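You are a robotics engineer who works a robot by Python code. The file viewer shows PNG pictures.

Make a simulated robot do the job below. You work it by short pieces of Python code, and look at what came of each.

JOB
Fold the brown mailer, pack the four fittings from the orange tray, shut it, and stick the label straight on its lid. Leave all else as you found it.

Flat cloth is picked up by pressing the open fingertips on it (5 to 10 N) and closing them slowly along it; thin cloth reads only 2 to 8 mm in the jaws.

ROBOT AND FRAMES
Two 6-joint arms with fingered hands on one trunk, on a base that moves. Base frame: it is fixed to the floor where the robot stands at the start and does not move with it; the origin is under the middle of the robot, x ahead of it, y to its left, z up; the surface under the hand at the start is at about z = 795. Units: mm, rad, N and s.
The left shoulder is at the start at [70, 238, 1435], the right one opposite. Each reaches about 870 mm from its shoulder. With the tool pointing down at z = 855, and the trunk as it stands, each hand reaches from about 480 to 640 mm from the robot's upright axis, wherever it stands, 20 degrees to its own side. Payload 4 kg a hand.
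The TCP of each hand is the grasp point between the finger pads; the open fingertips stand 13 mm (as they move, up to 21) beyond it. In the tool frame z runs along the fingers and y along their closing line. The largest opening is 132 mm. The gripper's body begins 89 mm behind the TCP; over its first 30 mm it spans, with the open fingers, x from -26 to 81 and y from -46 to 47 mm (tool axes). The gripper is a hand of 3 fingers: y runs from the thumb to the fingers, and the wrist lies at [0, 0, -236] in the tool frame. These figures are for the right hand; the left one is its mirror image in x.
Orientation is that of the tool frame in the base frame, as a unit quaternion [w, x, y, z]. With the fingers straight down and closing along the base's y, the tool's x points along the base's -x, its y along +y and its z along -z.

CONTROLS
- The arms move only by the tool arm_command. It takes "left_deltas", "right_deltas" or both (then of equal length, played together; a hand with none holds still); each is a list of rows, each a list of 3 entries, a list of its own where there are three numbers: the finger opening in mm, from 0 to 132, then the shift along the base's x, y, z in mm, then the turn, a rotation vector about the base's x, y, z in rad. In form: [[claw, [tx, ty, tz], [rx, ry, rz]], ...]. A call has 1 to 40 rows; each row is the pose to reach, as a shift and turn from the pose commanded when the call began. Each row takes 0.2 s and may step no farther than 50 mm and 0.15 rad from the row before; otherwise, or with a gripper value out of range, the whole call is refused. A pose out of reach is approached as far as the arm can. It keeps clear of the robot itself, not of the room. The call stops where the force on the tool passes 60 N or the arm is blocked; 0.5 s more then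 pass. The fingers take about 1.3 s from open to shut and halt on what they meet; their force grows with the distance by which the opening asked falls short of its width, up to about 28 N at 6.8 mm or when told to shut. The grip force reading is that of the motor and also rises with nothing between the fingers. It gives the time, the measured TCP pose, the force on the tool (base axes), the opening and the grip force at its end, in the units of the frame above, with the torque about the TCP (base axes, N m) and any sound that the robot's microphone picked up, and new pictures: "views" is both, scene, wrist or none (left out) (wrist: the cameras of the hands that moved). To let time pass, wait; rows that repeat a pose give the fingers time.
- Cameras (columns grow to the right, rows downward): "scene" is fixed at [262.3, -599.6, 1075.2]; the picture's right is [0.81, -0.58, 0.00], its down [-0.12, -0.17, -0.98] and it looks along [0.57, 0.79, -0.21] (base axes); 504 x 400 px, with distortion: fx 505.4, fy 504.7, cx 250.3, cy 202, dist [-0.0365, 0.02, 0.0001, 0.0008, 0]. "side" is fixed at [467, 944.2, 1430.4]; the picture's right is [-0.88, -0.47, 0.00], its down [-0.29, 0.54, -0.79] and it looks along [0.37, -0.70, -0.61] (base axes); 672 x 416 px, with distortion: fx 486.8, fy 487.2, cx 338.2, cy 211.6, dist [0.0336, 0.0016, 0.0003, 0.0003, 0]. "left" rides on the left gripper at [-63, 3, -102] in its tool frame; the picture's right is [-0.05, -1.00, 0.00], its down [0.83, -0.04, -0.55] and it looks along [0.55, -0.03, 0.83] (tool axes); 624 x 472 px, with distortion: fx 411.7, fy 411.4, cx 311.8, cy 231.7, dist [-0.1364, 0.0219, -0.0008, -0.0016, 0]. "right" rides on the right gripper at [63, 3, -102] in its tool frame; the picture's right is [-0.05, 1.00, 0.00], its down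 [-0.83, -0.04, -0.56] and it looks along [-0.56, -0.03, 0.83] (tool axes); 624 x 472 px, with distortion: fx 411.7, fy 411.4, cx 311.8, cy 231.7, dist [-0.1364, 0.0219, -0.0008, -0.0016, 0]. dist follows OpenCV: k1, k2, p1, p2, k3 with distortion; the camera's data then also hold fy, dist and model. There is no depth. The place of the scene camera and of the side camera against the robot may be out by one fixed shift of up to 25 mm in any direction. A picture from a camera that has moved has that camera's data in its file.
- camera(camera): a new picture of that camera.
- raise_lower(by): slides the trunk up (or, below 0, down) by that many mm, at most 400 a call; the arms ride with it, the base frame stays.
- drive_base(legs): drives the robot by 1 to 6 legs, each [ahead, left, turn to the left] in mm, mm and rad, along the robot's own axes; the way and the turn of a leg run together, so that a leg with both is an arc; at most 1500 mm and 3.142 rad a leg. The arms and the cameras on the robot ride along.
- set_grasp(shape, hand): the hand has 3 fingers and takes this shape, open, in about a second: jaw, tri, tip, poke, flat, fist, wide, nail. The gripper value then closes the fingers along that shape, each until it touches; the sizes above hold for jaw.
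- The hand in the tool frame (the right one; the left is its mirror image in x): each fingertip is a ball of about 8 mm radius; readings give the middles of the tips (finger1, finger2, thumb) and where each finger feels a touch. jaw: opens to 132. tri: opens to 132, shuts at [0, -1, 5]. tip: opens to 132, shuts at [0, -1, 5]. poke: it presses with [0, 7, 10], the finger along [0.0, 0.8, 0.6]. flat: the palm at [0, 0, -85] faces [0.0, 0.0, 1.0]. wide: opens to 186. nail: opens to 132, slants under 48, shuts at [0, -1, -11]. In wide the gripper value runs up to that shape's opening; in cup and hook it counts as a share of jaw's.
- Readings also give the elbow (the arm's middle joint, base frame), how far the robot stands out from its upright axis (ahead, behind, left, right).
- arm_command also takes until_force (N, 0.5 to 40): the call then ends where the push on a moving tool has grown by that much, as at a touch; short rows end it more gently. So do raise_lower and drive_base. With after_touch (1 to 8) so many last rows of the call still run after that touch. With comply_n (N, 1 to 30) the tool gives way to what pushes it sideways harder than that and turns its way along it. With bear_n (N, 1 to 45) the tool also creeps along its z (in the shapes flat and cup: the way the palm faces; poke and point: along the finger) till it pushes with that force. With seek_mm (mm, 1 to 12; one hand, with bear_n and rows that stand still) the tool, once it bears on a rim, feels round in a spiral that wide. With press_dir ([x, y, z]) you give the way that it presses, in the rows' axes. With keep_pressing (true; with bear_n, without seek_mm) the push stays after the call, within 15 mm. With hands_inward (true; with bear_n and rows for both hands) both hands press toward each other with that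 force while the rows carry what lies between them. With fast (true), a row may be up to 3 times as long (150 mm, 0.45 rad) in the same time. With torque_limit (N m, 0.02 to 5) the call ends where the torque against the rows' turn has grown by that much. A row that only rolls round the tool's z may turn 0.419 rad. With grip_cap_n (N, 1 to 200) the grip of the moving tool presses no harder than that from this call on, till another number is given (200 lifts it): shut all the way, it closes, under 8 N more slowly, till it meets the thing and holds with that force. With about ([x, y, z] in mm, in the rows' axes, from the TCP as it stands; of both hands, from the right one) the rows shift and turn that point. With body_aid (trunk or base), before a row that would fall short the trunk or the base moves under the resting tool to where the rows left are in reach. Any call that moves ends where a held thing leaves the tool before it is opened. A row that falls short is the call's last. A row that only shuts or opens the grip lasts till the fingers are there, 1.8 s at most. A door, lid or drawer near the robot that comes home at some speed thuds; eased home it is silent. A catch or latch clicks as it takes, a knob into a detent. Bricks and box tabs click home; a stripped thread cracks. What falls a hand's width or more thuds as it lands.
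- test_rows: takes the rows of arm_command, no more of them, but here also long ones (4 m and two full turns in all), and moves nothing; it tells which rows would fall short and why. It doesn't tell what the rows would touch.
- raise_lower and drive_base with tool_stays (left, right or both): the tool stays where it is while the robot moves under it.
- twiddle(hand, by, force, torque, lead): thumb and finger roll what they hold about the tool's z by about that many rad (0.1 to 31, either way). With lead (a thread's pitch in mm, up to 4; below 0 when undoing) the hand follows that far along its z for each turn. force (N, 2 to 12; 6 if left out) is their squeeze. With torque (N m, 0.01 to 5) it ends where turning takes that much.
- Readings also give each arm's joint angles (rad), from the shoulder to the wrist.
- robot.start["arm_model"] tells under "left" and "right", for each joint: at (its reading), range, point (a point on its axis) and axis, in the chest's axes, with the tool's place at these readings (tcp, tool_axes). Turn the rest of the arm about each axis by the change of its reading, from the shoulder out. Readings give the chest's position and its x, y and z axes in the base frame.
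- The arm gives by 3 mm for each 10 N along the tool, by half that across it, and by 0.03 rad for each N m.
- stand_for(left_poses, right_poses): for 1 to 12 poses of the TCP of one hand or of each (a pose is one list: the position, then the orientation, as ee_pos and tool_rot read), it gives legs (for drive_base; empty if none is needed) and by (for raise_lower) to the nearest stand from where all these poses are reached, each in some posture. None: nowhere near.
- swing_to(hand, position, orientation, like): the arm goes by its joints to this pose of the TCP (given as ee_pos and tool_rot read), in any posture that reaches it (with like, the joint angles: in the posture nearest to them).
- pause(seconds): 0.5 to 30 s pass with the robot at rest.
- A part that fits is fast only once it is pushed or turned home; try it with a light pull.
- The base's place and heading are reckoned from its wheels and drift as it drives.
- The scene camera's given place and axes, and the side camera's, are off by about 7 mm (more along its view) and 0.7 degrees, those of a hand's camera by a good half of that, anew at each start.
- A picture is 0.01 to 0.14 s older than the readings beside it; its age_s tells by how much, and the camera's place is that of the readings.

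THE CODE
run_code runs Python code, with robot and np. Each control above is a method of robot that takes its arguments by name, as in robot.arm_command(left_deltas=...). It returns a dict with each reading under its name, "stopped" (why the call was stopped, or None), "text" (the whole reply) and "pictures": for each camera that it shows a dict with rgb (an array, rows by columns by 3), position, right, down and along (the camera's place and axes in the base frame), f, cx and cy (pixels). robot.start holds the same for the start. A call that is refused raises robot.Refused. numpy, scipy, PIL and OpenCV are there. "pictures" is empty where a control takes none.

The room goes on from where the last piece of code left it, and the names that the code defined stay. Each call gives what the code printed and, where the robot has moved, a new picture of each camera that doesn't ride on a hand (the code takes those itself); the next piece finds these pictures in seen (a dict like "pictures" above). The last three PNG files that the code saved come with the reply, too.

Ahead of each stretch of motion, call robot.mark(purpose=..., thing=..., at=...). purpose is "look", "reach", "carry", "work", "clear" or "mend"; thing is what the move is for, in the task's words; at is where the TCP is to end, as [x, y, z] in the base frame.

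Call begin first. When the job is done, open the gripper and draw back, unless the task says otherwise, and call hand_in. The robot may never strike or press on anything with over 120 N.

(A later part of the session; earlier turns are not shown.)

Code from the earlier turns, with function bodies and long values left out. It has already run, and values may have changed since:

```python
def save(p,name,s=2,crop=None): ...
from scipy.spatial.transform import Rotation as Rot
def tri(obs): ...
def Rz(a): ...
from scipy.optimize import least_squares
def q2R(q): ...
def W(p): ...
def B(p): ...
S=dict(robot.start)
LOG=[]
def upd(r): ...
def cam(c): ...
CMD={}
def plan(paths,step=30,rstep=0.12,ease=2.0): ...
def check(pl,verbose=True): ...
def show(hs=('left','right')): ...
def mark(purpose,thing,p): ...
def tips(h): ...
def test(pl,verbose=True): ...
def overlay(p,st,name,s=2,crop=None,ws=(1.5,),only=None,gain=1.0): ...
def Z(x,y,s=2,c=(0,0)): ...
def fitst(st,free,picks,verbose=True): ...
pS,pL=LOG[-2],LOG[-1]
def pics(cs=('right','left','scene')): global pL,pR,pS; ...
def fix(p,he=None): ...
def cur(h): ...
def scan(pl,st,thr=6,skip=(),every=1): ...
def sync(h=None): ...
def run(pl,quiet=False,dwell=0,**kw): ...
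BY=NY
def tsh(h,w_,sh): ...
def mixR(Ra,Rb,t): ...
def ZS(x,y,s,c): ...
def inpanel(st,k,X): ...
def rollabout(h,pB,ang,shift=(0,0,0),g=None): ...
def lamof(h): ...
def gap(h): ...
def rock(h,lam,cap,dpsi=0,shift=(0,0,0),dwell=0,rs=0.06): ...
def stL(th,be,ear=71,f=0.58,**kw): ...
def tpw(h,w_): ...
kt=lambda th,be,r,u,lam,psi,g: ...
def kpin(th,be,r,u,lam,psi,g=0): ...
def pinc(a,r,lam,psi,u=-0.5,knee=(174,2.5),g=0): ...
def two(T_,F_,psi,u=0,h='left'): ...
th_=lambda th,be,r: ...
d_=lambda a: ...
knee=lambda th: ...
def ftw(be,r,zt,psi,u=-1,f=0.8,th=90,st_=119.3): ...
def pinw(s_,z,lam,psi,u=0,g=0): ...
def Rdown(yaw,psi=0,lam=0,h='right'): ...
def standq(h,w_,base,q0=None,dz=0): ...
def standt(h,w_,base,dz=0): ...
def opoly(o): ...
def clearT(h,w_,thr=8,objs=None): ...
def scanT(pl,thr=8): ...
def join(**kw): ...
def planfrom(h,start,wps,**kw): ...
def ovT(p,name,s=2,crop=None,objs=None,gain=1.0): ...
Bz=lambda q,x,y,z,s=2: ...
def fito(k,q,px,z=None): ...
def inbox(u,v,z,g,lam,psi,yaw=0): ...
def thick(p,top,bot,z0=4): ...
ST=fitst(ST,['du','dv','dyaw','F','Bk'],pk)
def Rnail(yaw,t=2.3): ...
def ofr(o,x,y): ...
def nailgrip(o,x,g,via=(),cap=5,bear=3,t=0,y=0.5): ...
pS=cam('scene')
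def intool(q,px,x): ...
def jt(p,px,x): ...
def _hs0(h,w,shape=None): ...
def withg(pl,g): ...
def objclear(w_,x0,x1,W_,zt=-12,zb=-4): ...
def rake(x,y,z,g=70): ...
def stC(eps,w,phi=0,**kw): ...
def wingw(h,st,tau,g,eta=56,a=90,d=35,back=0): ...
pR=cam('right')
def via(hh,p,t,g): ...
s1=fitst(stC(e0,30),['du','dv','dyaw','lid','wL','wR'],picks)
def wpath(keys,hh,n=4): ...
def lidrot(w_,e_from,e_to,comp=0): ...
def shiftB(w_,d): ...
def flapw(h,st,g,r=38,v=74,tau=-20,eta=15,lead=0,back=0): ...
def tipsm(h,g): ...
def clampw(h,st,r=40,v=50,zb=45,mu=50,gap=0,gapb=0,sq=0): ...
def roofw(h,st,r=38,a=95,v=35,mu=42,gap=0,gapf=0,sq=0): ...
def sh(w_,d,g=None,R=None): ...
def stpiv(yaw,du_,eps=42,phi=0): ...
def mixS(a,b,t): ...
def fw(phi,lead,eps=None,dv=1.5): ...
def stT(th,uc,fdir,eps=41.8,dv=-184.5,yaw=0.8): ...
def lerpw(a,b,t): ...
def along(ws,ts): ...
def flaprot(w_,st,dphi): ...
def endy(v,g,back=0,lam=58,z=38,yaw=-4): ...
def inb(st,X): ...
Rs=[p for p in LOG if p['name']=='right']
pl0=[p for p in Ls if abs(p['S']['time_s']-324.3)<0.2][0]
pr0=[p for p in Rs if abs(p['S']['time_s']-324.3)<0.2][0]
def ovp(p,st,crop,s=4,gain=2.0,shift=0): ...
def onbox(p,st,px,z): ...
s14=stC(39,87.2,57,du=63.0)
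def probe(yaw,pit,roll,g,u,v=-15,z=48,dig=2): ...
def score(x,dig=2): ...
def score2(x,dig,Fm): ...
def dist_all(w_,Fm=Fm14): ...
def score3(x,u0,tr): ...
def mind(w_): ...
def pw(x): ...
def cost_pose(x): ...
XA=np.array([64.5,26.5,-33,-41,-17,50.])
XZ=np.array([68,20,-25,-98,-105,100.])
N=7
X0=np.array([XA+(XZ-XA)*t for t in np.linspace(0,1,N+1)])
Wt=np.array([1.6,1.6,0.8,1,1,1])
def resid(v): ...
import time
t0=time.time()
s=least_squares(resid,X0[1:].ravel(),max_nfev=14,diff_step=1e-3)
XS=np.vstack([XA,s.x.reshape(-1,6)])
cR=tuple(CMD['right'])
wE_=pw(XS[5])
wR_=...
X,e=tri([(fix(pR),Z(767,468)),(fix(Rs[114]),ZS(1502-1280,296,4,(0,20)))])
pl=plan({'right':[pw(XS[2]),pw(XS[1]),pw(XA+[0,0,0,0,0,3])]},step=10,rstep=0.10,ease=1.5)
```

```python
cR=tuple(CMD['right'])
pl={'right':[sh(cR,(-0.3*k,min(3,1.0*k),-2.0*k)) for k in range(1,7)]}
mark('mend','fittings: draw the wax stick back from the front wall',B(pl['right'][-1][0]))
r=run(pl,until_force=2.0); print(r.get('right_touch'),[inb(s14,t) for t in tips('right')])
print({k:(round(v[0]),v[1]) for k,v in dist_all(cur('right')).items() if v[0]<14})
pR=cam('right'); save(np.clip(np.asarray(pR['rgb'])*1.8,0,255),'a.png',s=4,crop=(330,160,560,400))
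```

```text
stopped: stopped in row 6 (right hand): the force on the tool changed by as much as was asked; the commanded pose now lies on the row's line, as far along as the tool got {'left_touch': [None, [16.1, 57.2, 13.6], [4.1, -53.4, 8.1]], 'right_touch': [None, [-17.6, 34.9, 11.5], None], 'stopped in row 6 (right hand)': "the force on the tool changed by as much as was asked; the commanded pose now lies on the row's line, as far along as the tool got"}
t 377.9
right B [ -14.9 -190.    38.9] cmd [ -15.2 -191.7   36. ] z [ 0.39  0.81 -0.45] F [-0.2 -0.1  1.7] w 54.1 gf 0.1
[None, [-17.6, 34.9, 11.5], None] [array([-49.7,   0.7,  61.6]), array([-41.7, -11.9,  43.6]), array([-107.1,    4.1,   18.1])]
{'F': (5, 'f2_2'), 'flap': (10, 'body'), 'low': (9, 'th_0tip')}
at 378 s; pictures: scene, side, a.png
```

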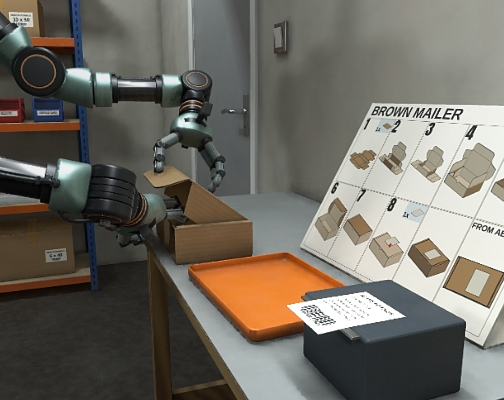

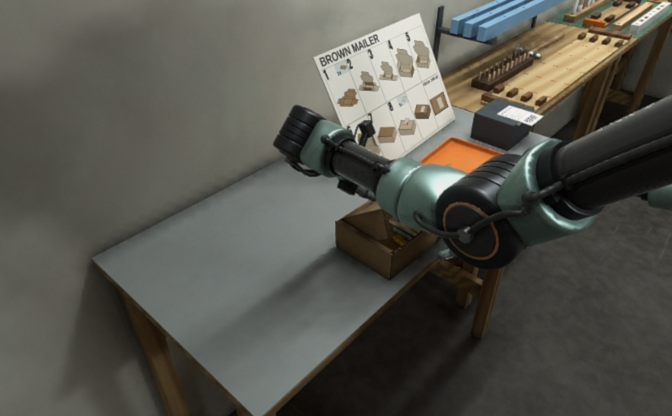

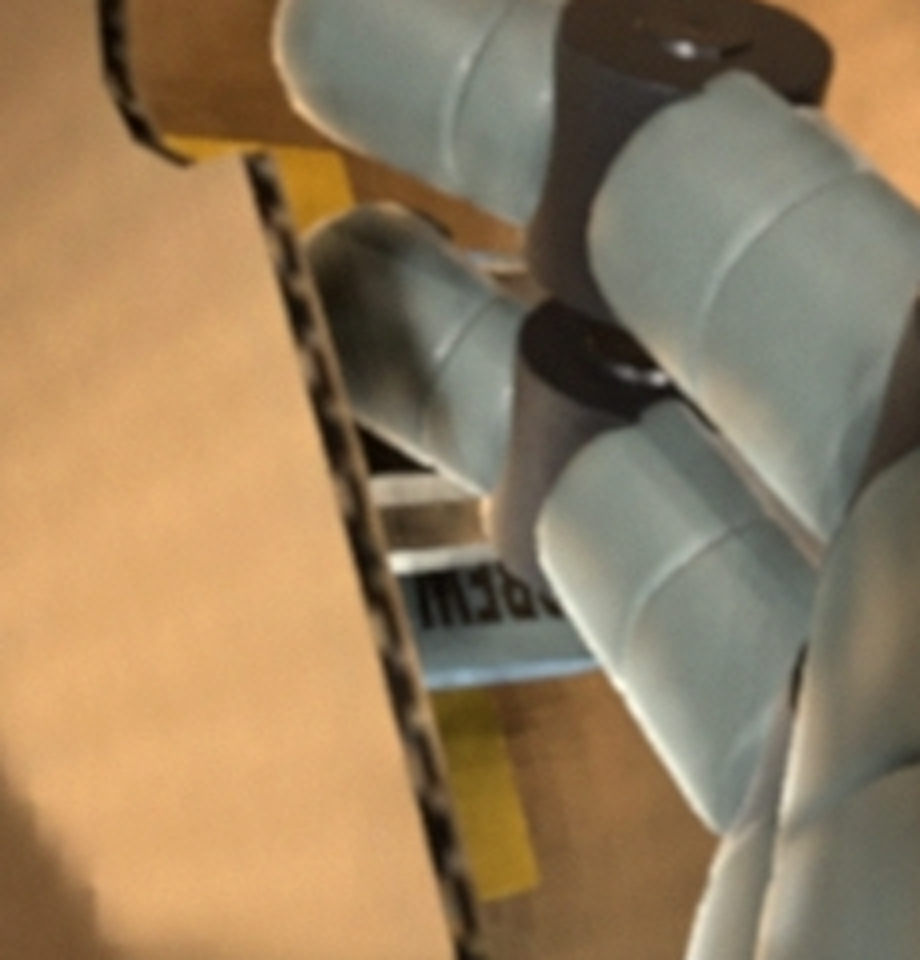

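```python
cR=tuple(CMD['right'])
seq=[sh(cR,(u,-0.08*u,-0.5-0.05*u)) for u in (1.5,4.5,8,11.5,14.5,16)]
print({k:(round(v[0]),v[1]) for k,v in dist_all(seq[-1]).items() if v[0]<14})
mark('mend','fittings: draw the wax stick back from the front wall',B(seq[-1][0]))
r=run({'right':seq},until_force=6); print(r.get('right_touch'),[inb(s14,t) for t in tips('right')]); show(['left'])
pR=cam('right'); overlay(pR,s14,'a.png',s=2,gain=1.8,only=['F','flap','wR','tR'])
```

```text
{'F': (9, 'f2_2'), 'flap': (7, 'body'), 'wR': (7, 'f2_2'), 'oR': (11, 'body'), 'tR': (11, 'body'), 'iR': (12, 'body'), 'eFR': (13, 'body'), 'low': (7, 'th_0tip')}
stopped: None {'left_touch': [None, [16.5, 57.0, 14.4], [4.1, -52.7, 6.9]], 'right_touch': [None, [-15.6, 35.2, 12.9], None]}
t 379.5
right B [   1.8 -191.4   38.3] cmd [   1.1 -191.2   37.3] z [ 0.39  0.81 -0.44] F [-0.3  0.3  2.9] w 53.8 gf 0.2
[None, [-15.6, 35.2, 12.9], None] [array([-33.1,  -1. ,  61.1]), array([-25. , -13.7,  43.1]), array([-90.3,   2.5,  17.4])]
left B [  51.1 -148.2  127.9] cmd [  51.2 -148.2  127.5] z [-0.22 -0.7  -0.68] F [-1.1 -0.9  2.4] w 93.0 gf 0.6
at 380 s; pictures: scene, side, a.png
```

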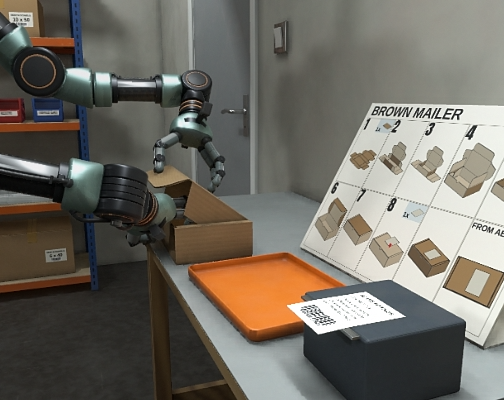

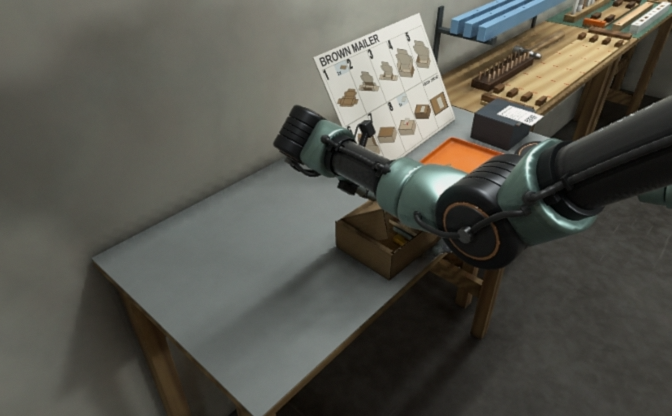

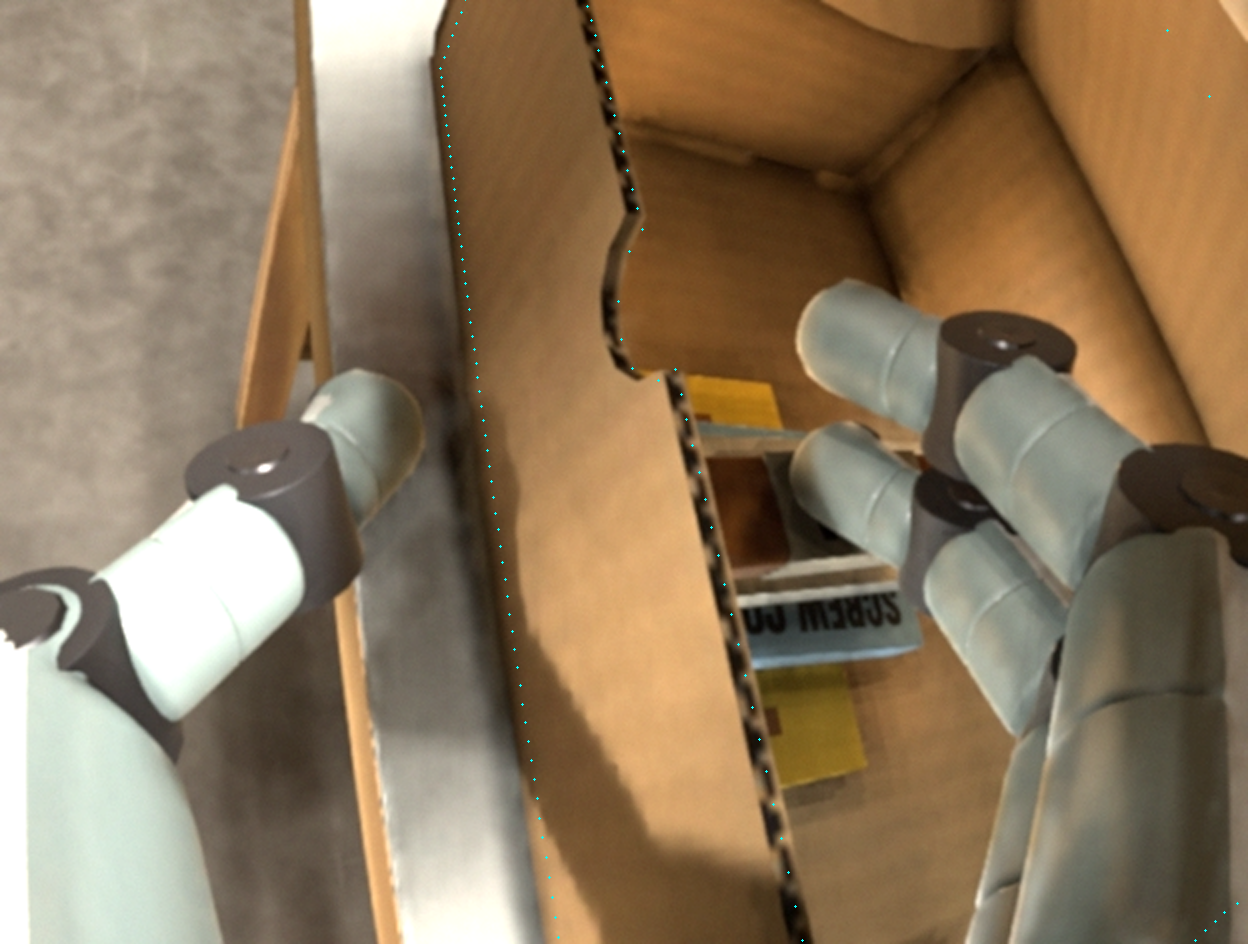

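```python
for k,px,z in (('sleeveFL',(764,455),37),('sleeveFR',(790,560),37),('scrBR',(921,640),20),('dowBR',(863,768),12),('dowBL',(771,384),12)): print(k,onbox(pR,s14,Z(*px),z))
pp=[p for p in LOG if p['name']=='right'][-3]
for k,px,z in (('scrBR',(942,635),20),('dowBR',(890,750),12),('dowBL',(803,398),12)): print('before',k,onbox(pp,s14,Z(*px),z))
# lengths from the early pair of pictures
for n_,a,b in (('sleeveFL',(1152,277),(118,303)),('sleeveFR',(1203,226),(160,352)),('scrBL',(979,218),(222,190)),('scrFL',(1143,352),(60,330))):
    X,e=tri([(fix(pl0),Z(*a)),(fix(pr0),Z(*b))]); print(n_,inb(s1,B(X)),np.round(e,1))
```

```text
sleeveFL [-33.3  -8.9  37. ]
sleeveFR [-33.6 -26.4  37. ]
scrBR [  9.  -39.4  20. ]
dowBR [ -6.4 -59.9  12. ]
dowBL [-4.1 19.3 12. ]
before scrBR [  9.9 -40.4  20. ]
before dowBR [ -5.5 -60.6  12. ]
before dowBL [-2.6 18.8 12. ]
sleeveFL [-27.   -4.   33.7] [2. 2.]
sleeveFR [-27.2 -25.1  36.8] [3.6 3.6]
scrBL [19.5  9.8 18.1] [0.8 0.8]
scrFL [-46.5   8.5  20.7] [1.4 1.4]
at 380 s; pictures: none, as the robot has not moved
```

```python
cR=tuple(CMD['right']); preS=endy(99,125,back=50); wE_=pw(XS[5])
wR_=[sh(cR,(-1,-0.5,5)),pw(np.array([61,21,-37,-34,-19,58.])),pw(XS[1]),pw(XS[2]),pw(XS[3]),pw(XS[4]),wE_,
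     (W((-48,-292,101)),mixR(preS[1],wE_[1],0.92),55),(W((-18,-325,99)),mixR(preS[1],wE_[1],0.65),66),(W((30,-335,84)),mixR(preS[1],wE_[1],0.27),100),preS]
pl=plan({'right':wR_},step=[6,10,11,13,16,18,20,24,26,26,22],rstep=0.12,ease=1.5)
check(pl); scan(pl,s14,thr=10); print(test(pl))
print(min(mind(w_) for w_ in pl['right'][:16]))
```

```text
right rows 21 min margin 0.29 at 0, err 0.0, max dq 0.18 q [ 0.51  0.17  0.    0.75  1.17 -1.47 -0.3 ]
right clear: {'flap': (5, 'body', 0), 'wR': (6, 'f2_2', 0), 'F': (10, 'f2_2', 4)}
True
4.922559203819283
at 380 s; pictures: scene, side
```

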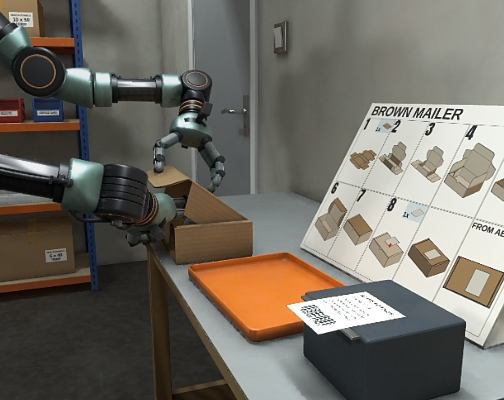

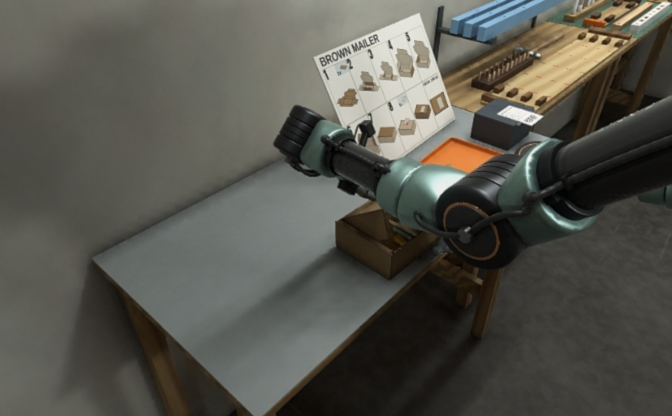

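```python
pl=plan({'right':wR_[:5]},step=[6,10,11,13,15],rstep=0.115,ease=1.2)
mark('clear','fittings: wax stick',B(pl['right'][-1][0]))
r=run(pl); show(['left'])
pR=cam('right'); overlay(pR,s14,'a.png',s=2,gain=1.8,only=['F','flap','wR','tR'])
```

```text
stopped: None {'left_touch': [None, [16.3, 56.7, 13.8], [3.5, -53.4, 8.2]]}
t 382.1
right B [ -29.8 -233.5   88.8] cmd [ -30.4 -232.3   88.4] z [ 0.68  0.74 -0.  ] F [-0.3  0.  -0.1] w 53.7 gf 0.0
left B [  51.1 -148.1  127.9] cmd [  51.1 -148.6  127. ] z [-0.22 -0.7  -0.68] F [-0.6  0.7  3.8] w 93.0 gf 1.4
at 382 s; pictures: scene, side, a.png
```

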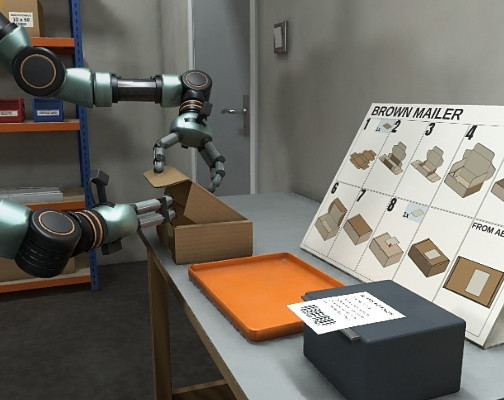

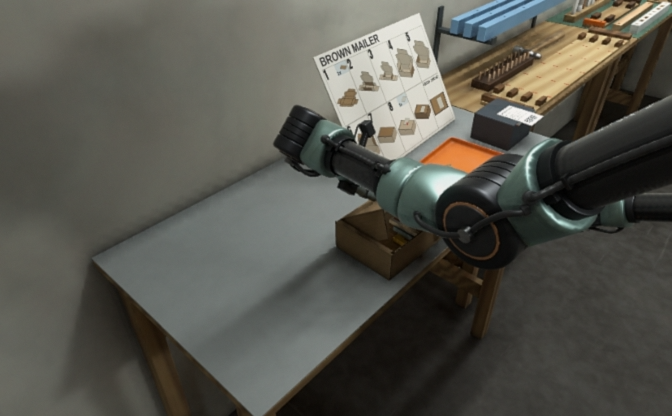

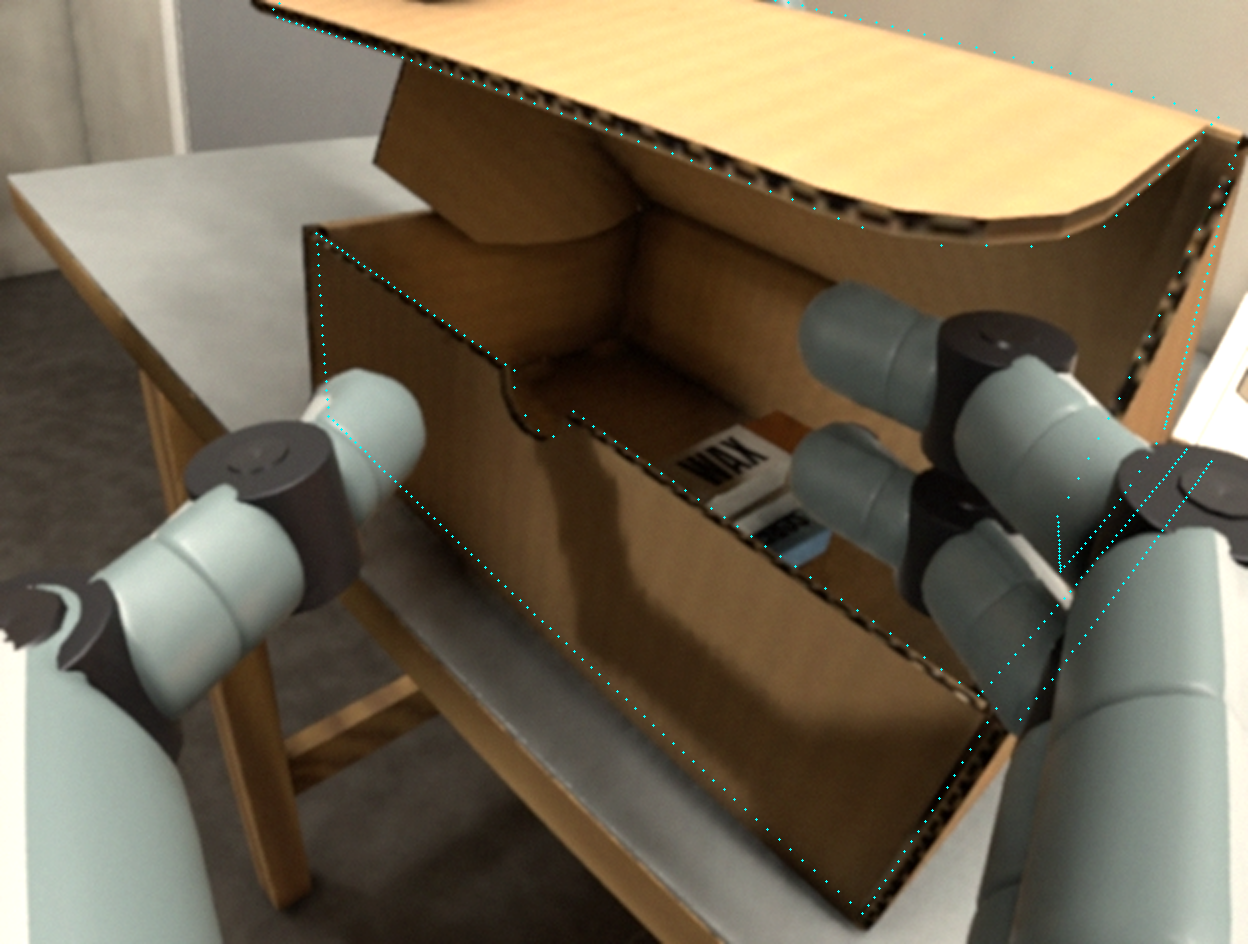

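```python
for k,px in dict(sleeveBL=(738,424),sleeveBR=(790,456),waxBL=(777,410)).items(): print(k,onbox(pR,s14,Z(*px),36.5))
pl=plan({'right':wR_[5:]},step=[16,20,24,26,26,22],rstep=0.12,ease=1.3)
scan(pl,s14,thr=10)
mark('reach','brown mailer: right end',B(endy(99,126)[0]))
r=run(pl,quiet=True)
r=upd(robot.set_grasp(shape='wide',hand='right')); print(r['stopped']); CMD['right'][2]=186; sync(); show()
pR=cam('right'); overlay(pR,s14,'a.png',s=2,gain=1.3,only=['F','oR','wR','tR','Bk'],ws=(-1.5,))
```

```text
sleeveBL [ 0.6 -6.4 36.5]
sleeveBR [  0.6 -24.7  36.5]
waxBL [17.3 -7.4 36.5]
right clear: {}
stopped: None {'left_touch': [None, [16.1, 55.8, 14.1], [4.2, -54.5, 7.9]]}
None
left B [  51.2 -148.3  127.8] cmd [  51.3 -148.4  127.3] z [-0.22 -0.7  -0.68] F [-0.8 -0.4  2.6] w 92.9 gf 0.1
right B [  59.7 -325.9   63.9] cmd [  59.7 -325.9   63.9] z [ 0.06  0.85 -0.52] F [-0.3 -0.2 -0.3] w 185.0 gf 0.1
at 387 s; pictures: scene, side, a.png
```

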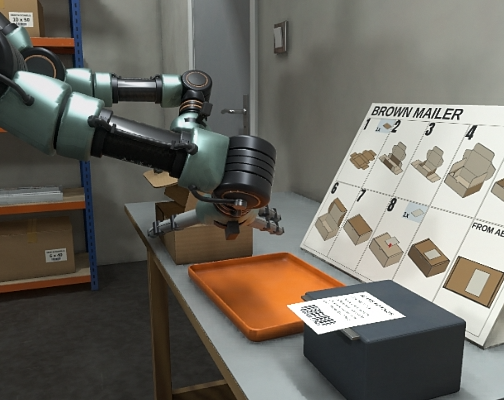

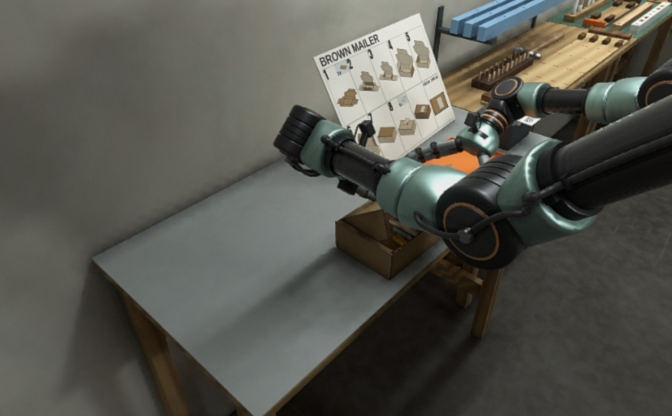

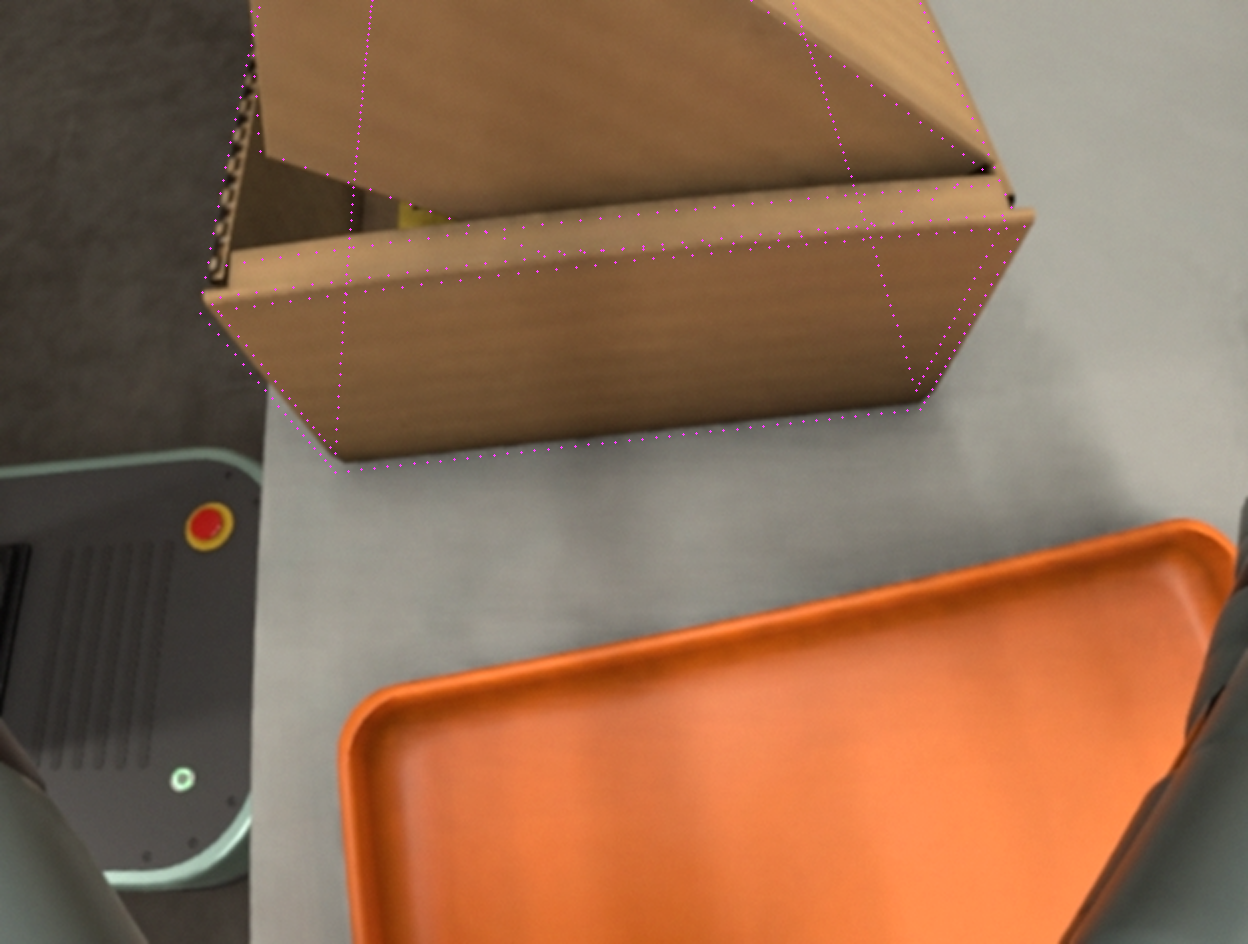

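```python
ST.update(du=63.3,dv=-183.0)
pl=plan({'right':[endy(98.5,170,back=18),endy(98.5,156)]},step=14,ease=1.0)
pl['right']+=[endy(98.5,126)]
mark('reach','brown mailer: right end',B(pl['right'][-1][0]))
r=run(pl,dwell=1,grip_cap_n=16); show(['left']); print(tips('right'),r.get('right_touch'))
pics(); s14=stC(39,87.2,55)
overlay(pR,s14,'a.png',s=2,gain=1.3,only=['F','oR','wR','tR','Bk'],ws=(-1.5,))
overlay(pL,s14,'b.png',s=2,gain=1.1,ws=(-1.5,),only=['lid','flap','tL'])
overlay(pS,s14,'c.png',s=7,crop=(130,145,265,280))
```

```text
stopped: None {'left_mean force': [-0.3, 0.64, 2.66], 'left_touch': [None, [16.3, 56.5, 13.8], [4.0, -54.2, 7.1]], 'right_mean force': [-0.11, -2.42, 0.69], 'right_touch': [[12.4, 69.4, -15.4], [-11.2, 68.8, -1.0], [2.0, -65.6, -19.8]]}
t 389.2
right B [  64.2 -282.1   38.1] cmd [  63.3 -281.5   38. ] z [ 0.05  0.85 -0.53] F [ 0.9 -2.7  0.9] w 141.2 gf 5.2
left B [  51.3 -148.2  127.7] cmd [  51.5 -148.4  127.1] z [-0.22 -0.7  -0.68] F [-1.7  0.   3. ] w 92.8 gf 0.8
[[ 143.  -278.    47.4]
 [ 139.7 -289.4   25.4]
 [ -14.7 -277.5   37.1]] [[12.4, 69.4, -15.4], [-11.2, 68.8, -1.0], [2.0, -65.6, -19.8]]
at 389 s; pictures: scene, side, a.png, b.png, c.png
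```

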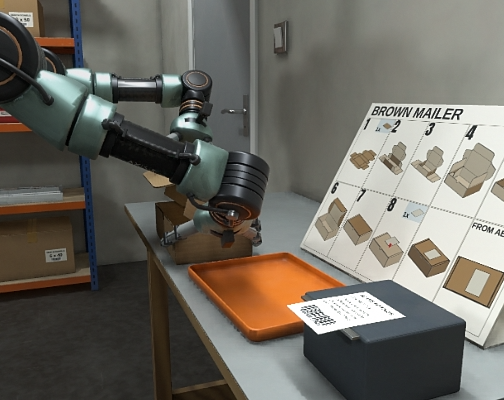

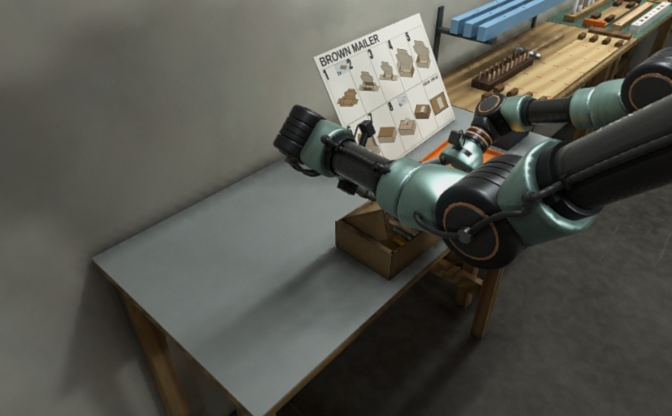

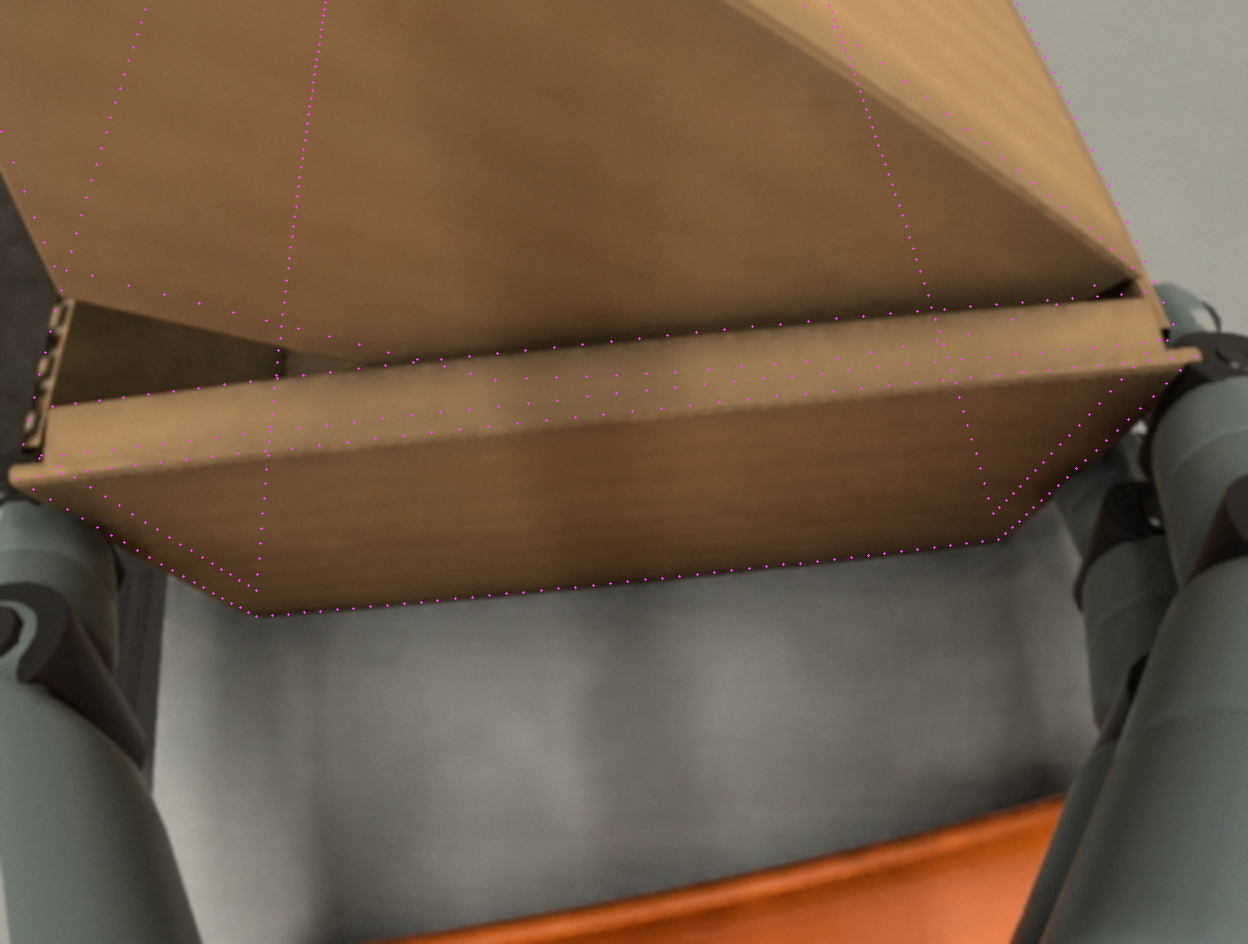

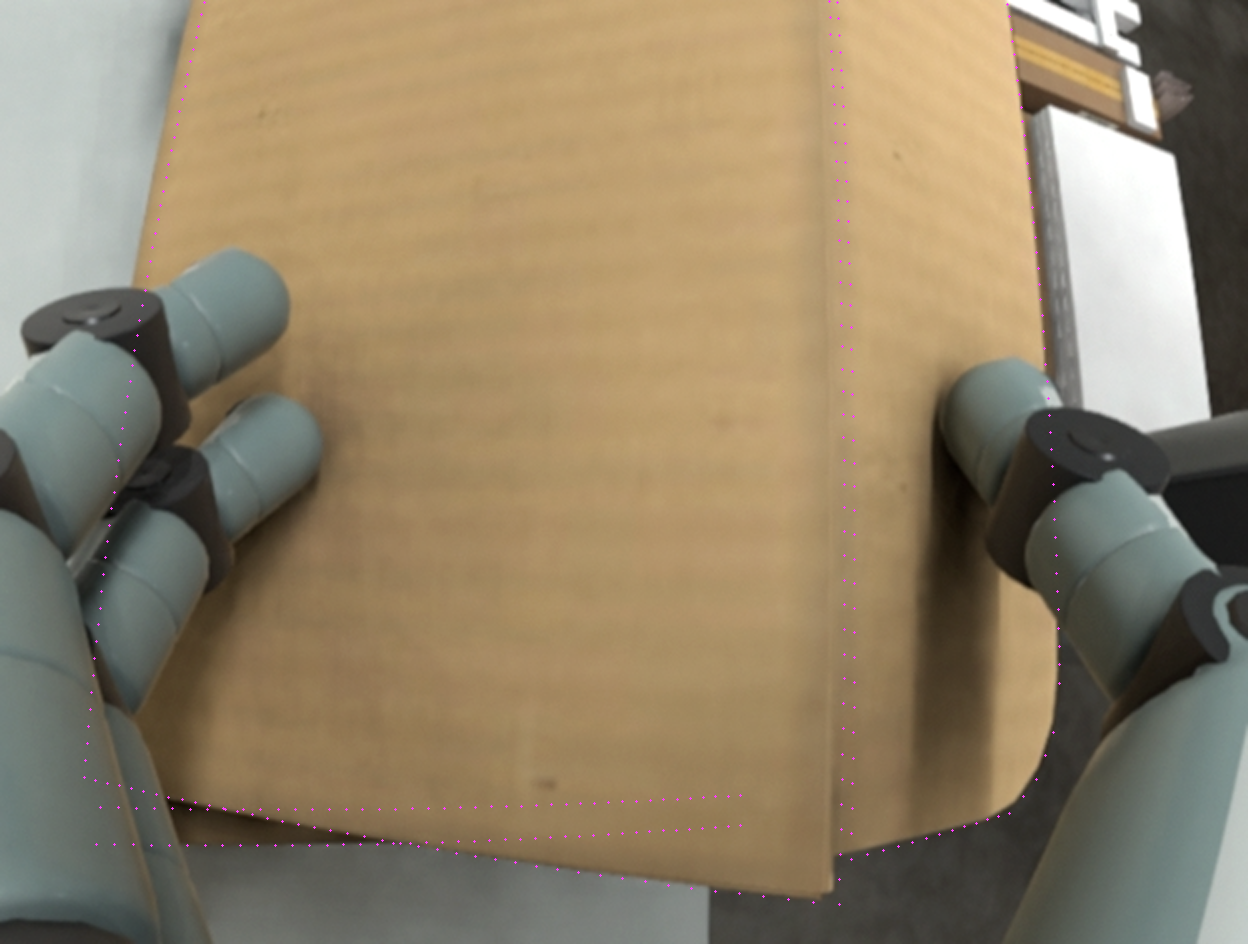

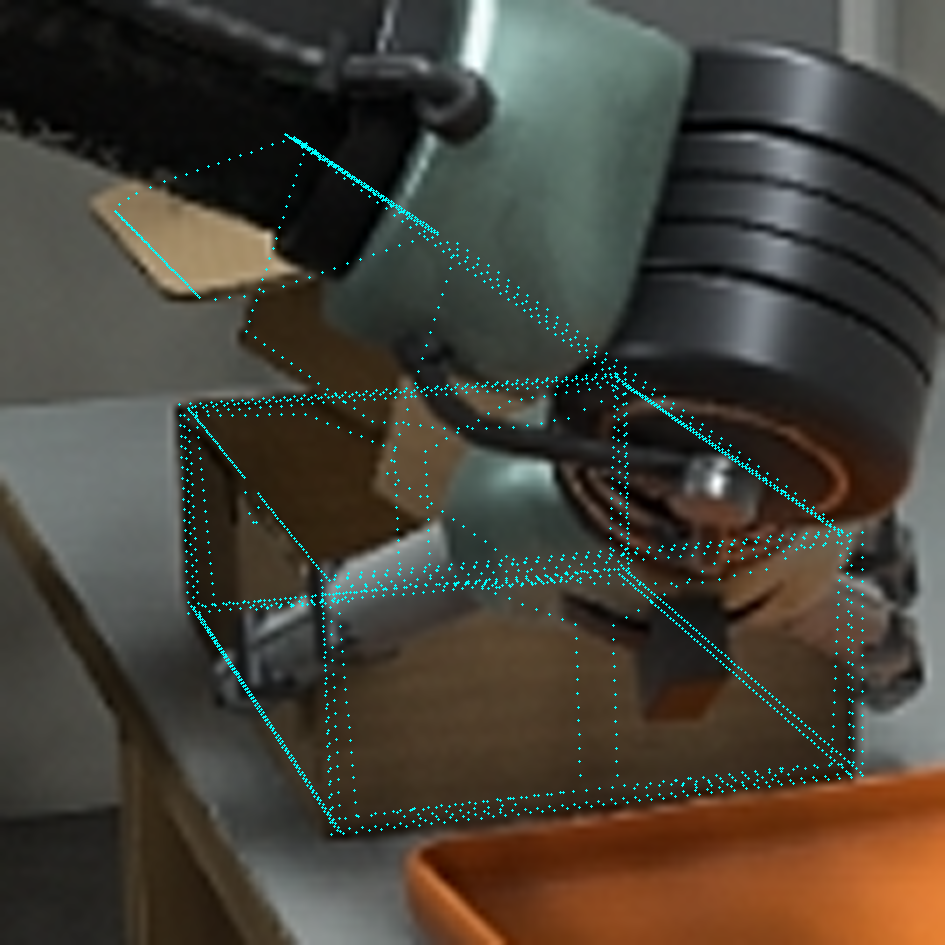

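```python
print(S['left_fingertips'],CMD['left'][2],S['left_grip_width'])
for p in [p for p in LOG if p['name']=='left'][-8:]:
    s_=p['S']; R=q2R(s_['left_tool_rot']); print(s_['time_s'],s_['left_fingertips'],s_['left_grip_width'],s_['left_grasp_force'],(R.T@s_['left_contact_force']).round(1))
picks=[(pR,'wR',(232.8,-150.8,-1.5),Z(62,298)),(pR,'wR',((140,-96.5,-1.5),(250,-96.5,-1.5)),Z(740,15)),(pL,'lid',(258,97.5,-1.5),Z(830,893)),
(pL,'flap',((314.5,-73,-1.5),(314.5,73,-1.5)),Z(1010,20)),(pL,'flap',((314.5,-73,-1.5),(314.5,73,-1.5)),Z(1043,330)),(pL,'lid',((128.8,-97.5,-1.5),(128.8,97.5,-1.5)),Z(190,20)),(pL,'lid',((128.8,-97.5,-1.5),(128.8,97.5,-1.5)),Z(135,280)),
(pR,'oR',(67.7,-109,-1.5),Z(1002,538)),(pR,'oR',(-67.7,-109,-1.5),Z(255,617))]
s15=fitst(s14,['du','dv','dyaw','lid','flap'],picks); print(89.5-s15['lid'])
print(inpanel(s15,'flap',tips('left'))[2],inpanel(s15,'lid',tips('left'))[1])
```

```text
[[-11.8, 55.7, 6.2], [11.8, 53.8, 5.8], [0.0, -58.2, 4.0]] 98 92.8
358.7 [[-12.2, 46.1, 5.4], [12.2, 47.8, 5.2], [0.2, -47.6, 3.8]] 77.7 0.0 [-0.8  0.6  0.2]
362.0 [[-12.5, 60.3, 7.1], [11.9, 58.8, 5.9], [0.1, -62.9, 4.4]] 105.5 0.2 [-1.9  0.6 -2.1]
363.7 [[-13.0, 54.1, 5.6], [12.2, 56.5, 4.2], [0.4, -52.7, 4.0]] 93.4 1.6 [-2.6  0.8 -1.8]
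364.7 [[-11.8, 55.7, 6.2], [12.0, 54.5, 4.8], [0.0, -58.2, 4.0]] 92.9 0.7 [-3.4 -1.8 -1. ]
369.7 [[-11.8, 55.7, 6.2], [12.0, 54.5, 4.8], [0.0, -58.2, 4.0]] 93.0 0.5 [-1.3 -1.8 -1.9]
372.7 [[-11.8, 55.7, 6.2], [12.0, 54.5, 4.8], [0.0, -58.2, 4.0]] 93.0 1.1 [-2.5 -1.6 -1.5]
376.2 [[-11.8, 55.7, 6.2], [12.0, 54.5, 4.8], [0.0, -58.2, 4.0]] 93.0 0.3 [-1.5 -2.3 -1. ]
389.2 [[-11.8, 55.7, 6.2], [11.8, 53.8, 5.8], [0.0, -58.2, 4.0]] 92.8 0.8 [-1.6 -2.6 -1.7]
{'du': 64.1, 'dv': -183.7, 'dyaw': 0.2, 'lid': 52.8, 'flap': 51.0} res [ 5.2 -0.2 -1.5 -0.2 -1.2  0.5 -0.4  3.4  2.9 -1.8  4.2 -0.6 -0.4]
36.7000082693961
[287.4  32.1 -10.4] [175.1  40.5  -8.9]
at 389 s; pictures: none, as the robot has not moved
```

```python
ST.update(du=64.0,dv=-183.5,dyaw=0.4)
def rw(eps,phi,r,a,gapf,Fy,gap=0,dg=2):
    w_=roofw('left',stC(eps,87.2,phi),r=r,a=a,v=32,mu=44,gap=gap-0.5,gapf=gapf); return (w_[0]+w_[1][:,1]*0.8*Fy,w_[1],w_[2]+dg)
w0=rw(36.7,51,29.4,46,-0.6,2.2); print(B(w0[0]),w0[2],B(CMD['left'][0]),np.degrees(np.linalg.norm(Rot.from_matrix(w0[1]@CMD['left'][1].T).as_rotvec())))
ws=[rw(37,60,30,47,1.5,4),rw(37.5,70,30,49,2,6),rw(37.5,82,30,52,2,6.5)]
for w_ in ws: print(B(w_[0]).round(1),round(w_[2],1),(Rz(BY).T@w_[1])[:,2].round(2))
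pl=plan({'left':ws},step=4,rstep=0.05,ease=1.0); check(pl); print([round(w_[2]) for w_ in pl['left']])
```

```text
[  51.75142522 -148.56289518  126.47953842] 99.8632604142131 [  51.47351491 -148.36559535  127.07767824] 0.989691060480632
[  53.2 -148.6  125.2] 98.5 [-0.2  -0.7  -0.69]
[  54.9 -148.5  123.7] 94.5 [-0.17 -0.7  -0.7 ]
[  55.1 -148.5  121.7] 88.2 [-0.12 -0.7  -0.71]
left rows 5 min margin 0.27 at 0, err 0.0, max dq 0.04 q [ 0.52 -0.06  0.    1.07  0.73 -1.69  0.17]
[98, 97, 94, 90, 88]
at 389 s; pictures: none, as the robot has not moved
```

```python
pl['left']=[(p,R,g) for (p,R,_),g in zip(pl['left'],(98,98,94.5,91,87.5))]
mark('work','brown mailer: fold the tuck flap',B(pl['left'][-1][0]))
r=run(pl,dwell=1,grip_cap_n=12); show(['right']); print(S['left_fingertips'])
pics(); s16=stC(37,87.2,80)
print(inpanel(s16,'flap',tips('left'))[2],inpanel(s16,'lid',tips('left'))[1])
overlay(pR,s16,'a.png',s=2,gain=1.3,only=['F','oR','wR','tR','Bk'],ws=(-1.5,))
overlay(pL,s16,'b.png',s=2,gain=1.1,ws=(-1.5,),only=['lid','flap','tL'])
overlay(pS,s16,'c.png',s=7,crop=(130,145,265,280))
```

```text
stopped: None {'left_touch': [None, None, [4.6, -51.7, 8.3]], 'right_touch': [[13.0, 67.5, -14.6], [-10.9, 67.8, 0.4], [1.5, -67.5, -10.5]]}
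t 390.9
left B [  52.6 -147.3  122. ] cmd [  55.1 -148.5  121.7] z [-0.13 -0.7  -0.7 ] F [-3.   1.1  3.3] w 86.6 gf 0.2
right B [  64.7 -282.2   38.6] cmd [  64.3 -281.5   38.3] z [ 0.05  0.85 -0.53] F [ 2.4 -2.6  0.6] w 135.5 gf 9.8
[[-12.1, 50.8, 6.4], [12.5, 49.6, 5.1], [0.9, -55.8, 4.7]]
[288.5  34.  -10.6] [175.4  41.4 -10.9]
at 391 s; pictures: scene, side, a.png, b.png, c.png
```

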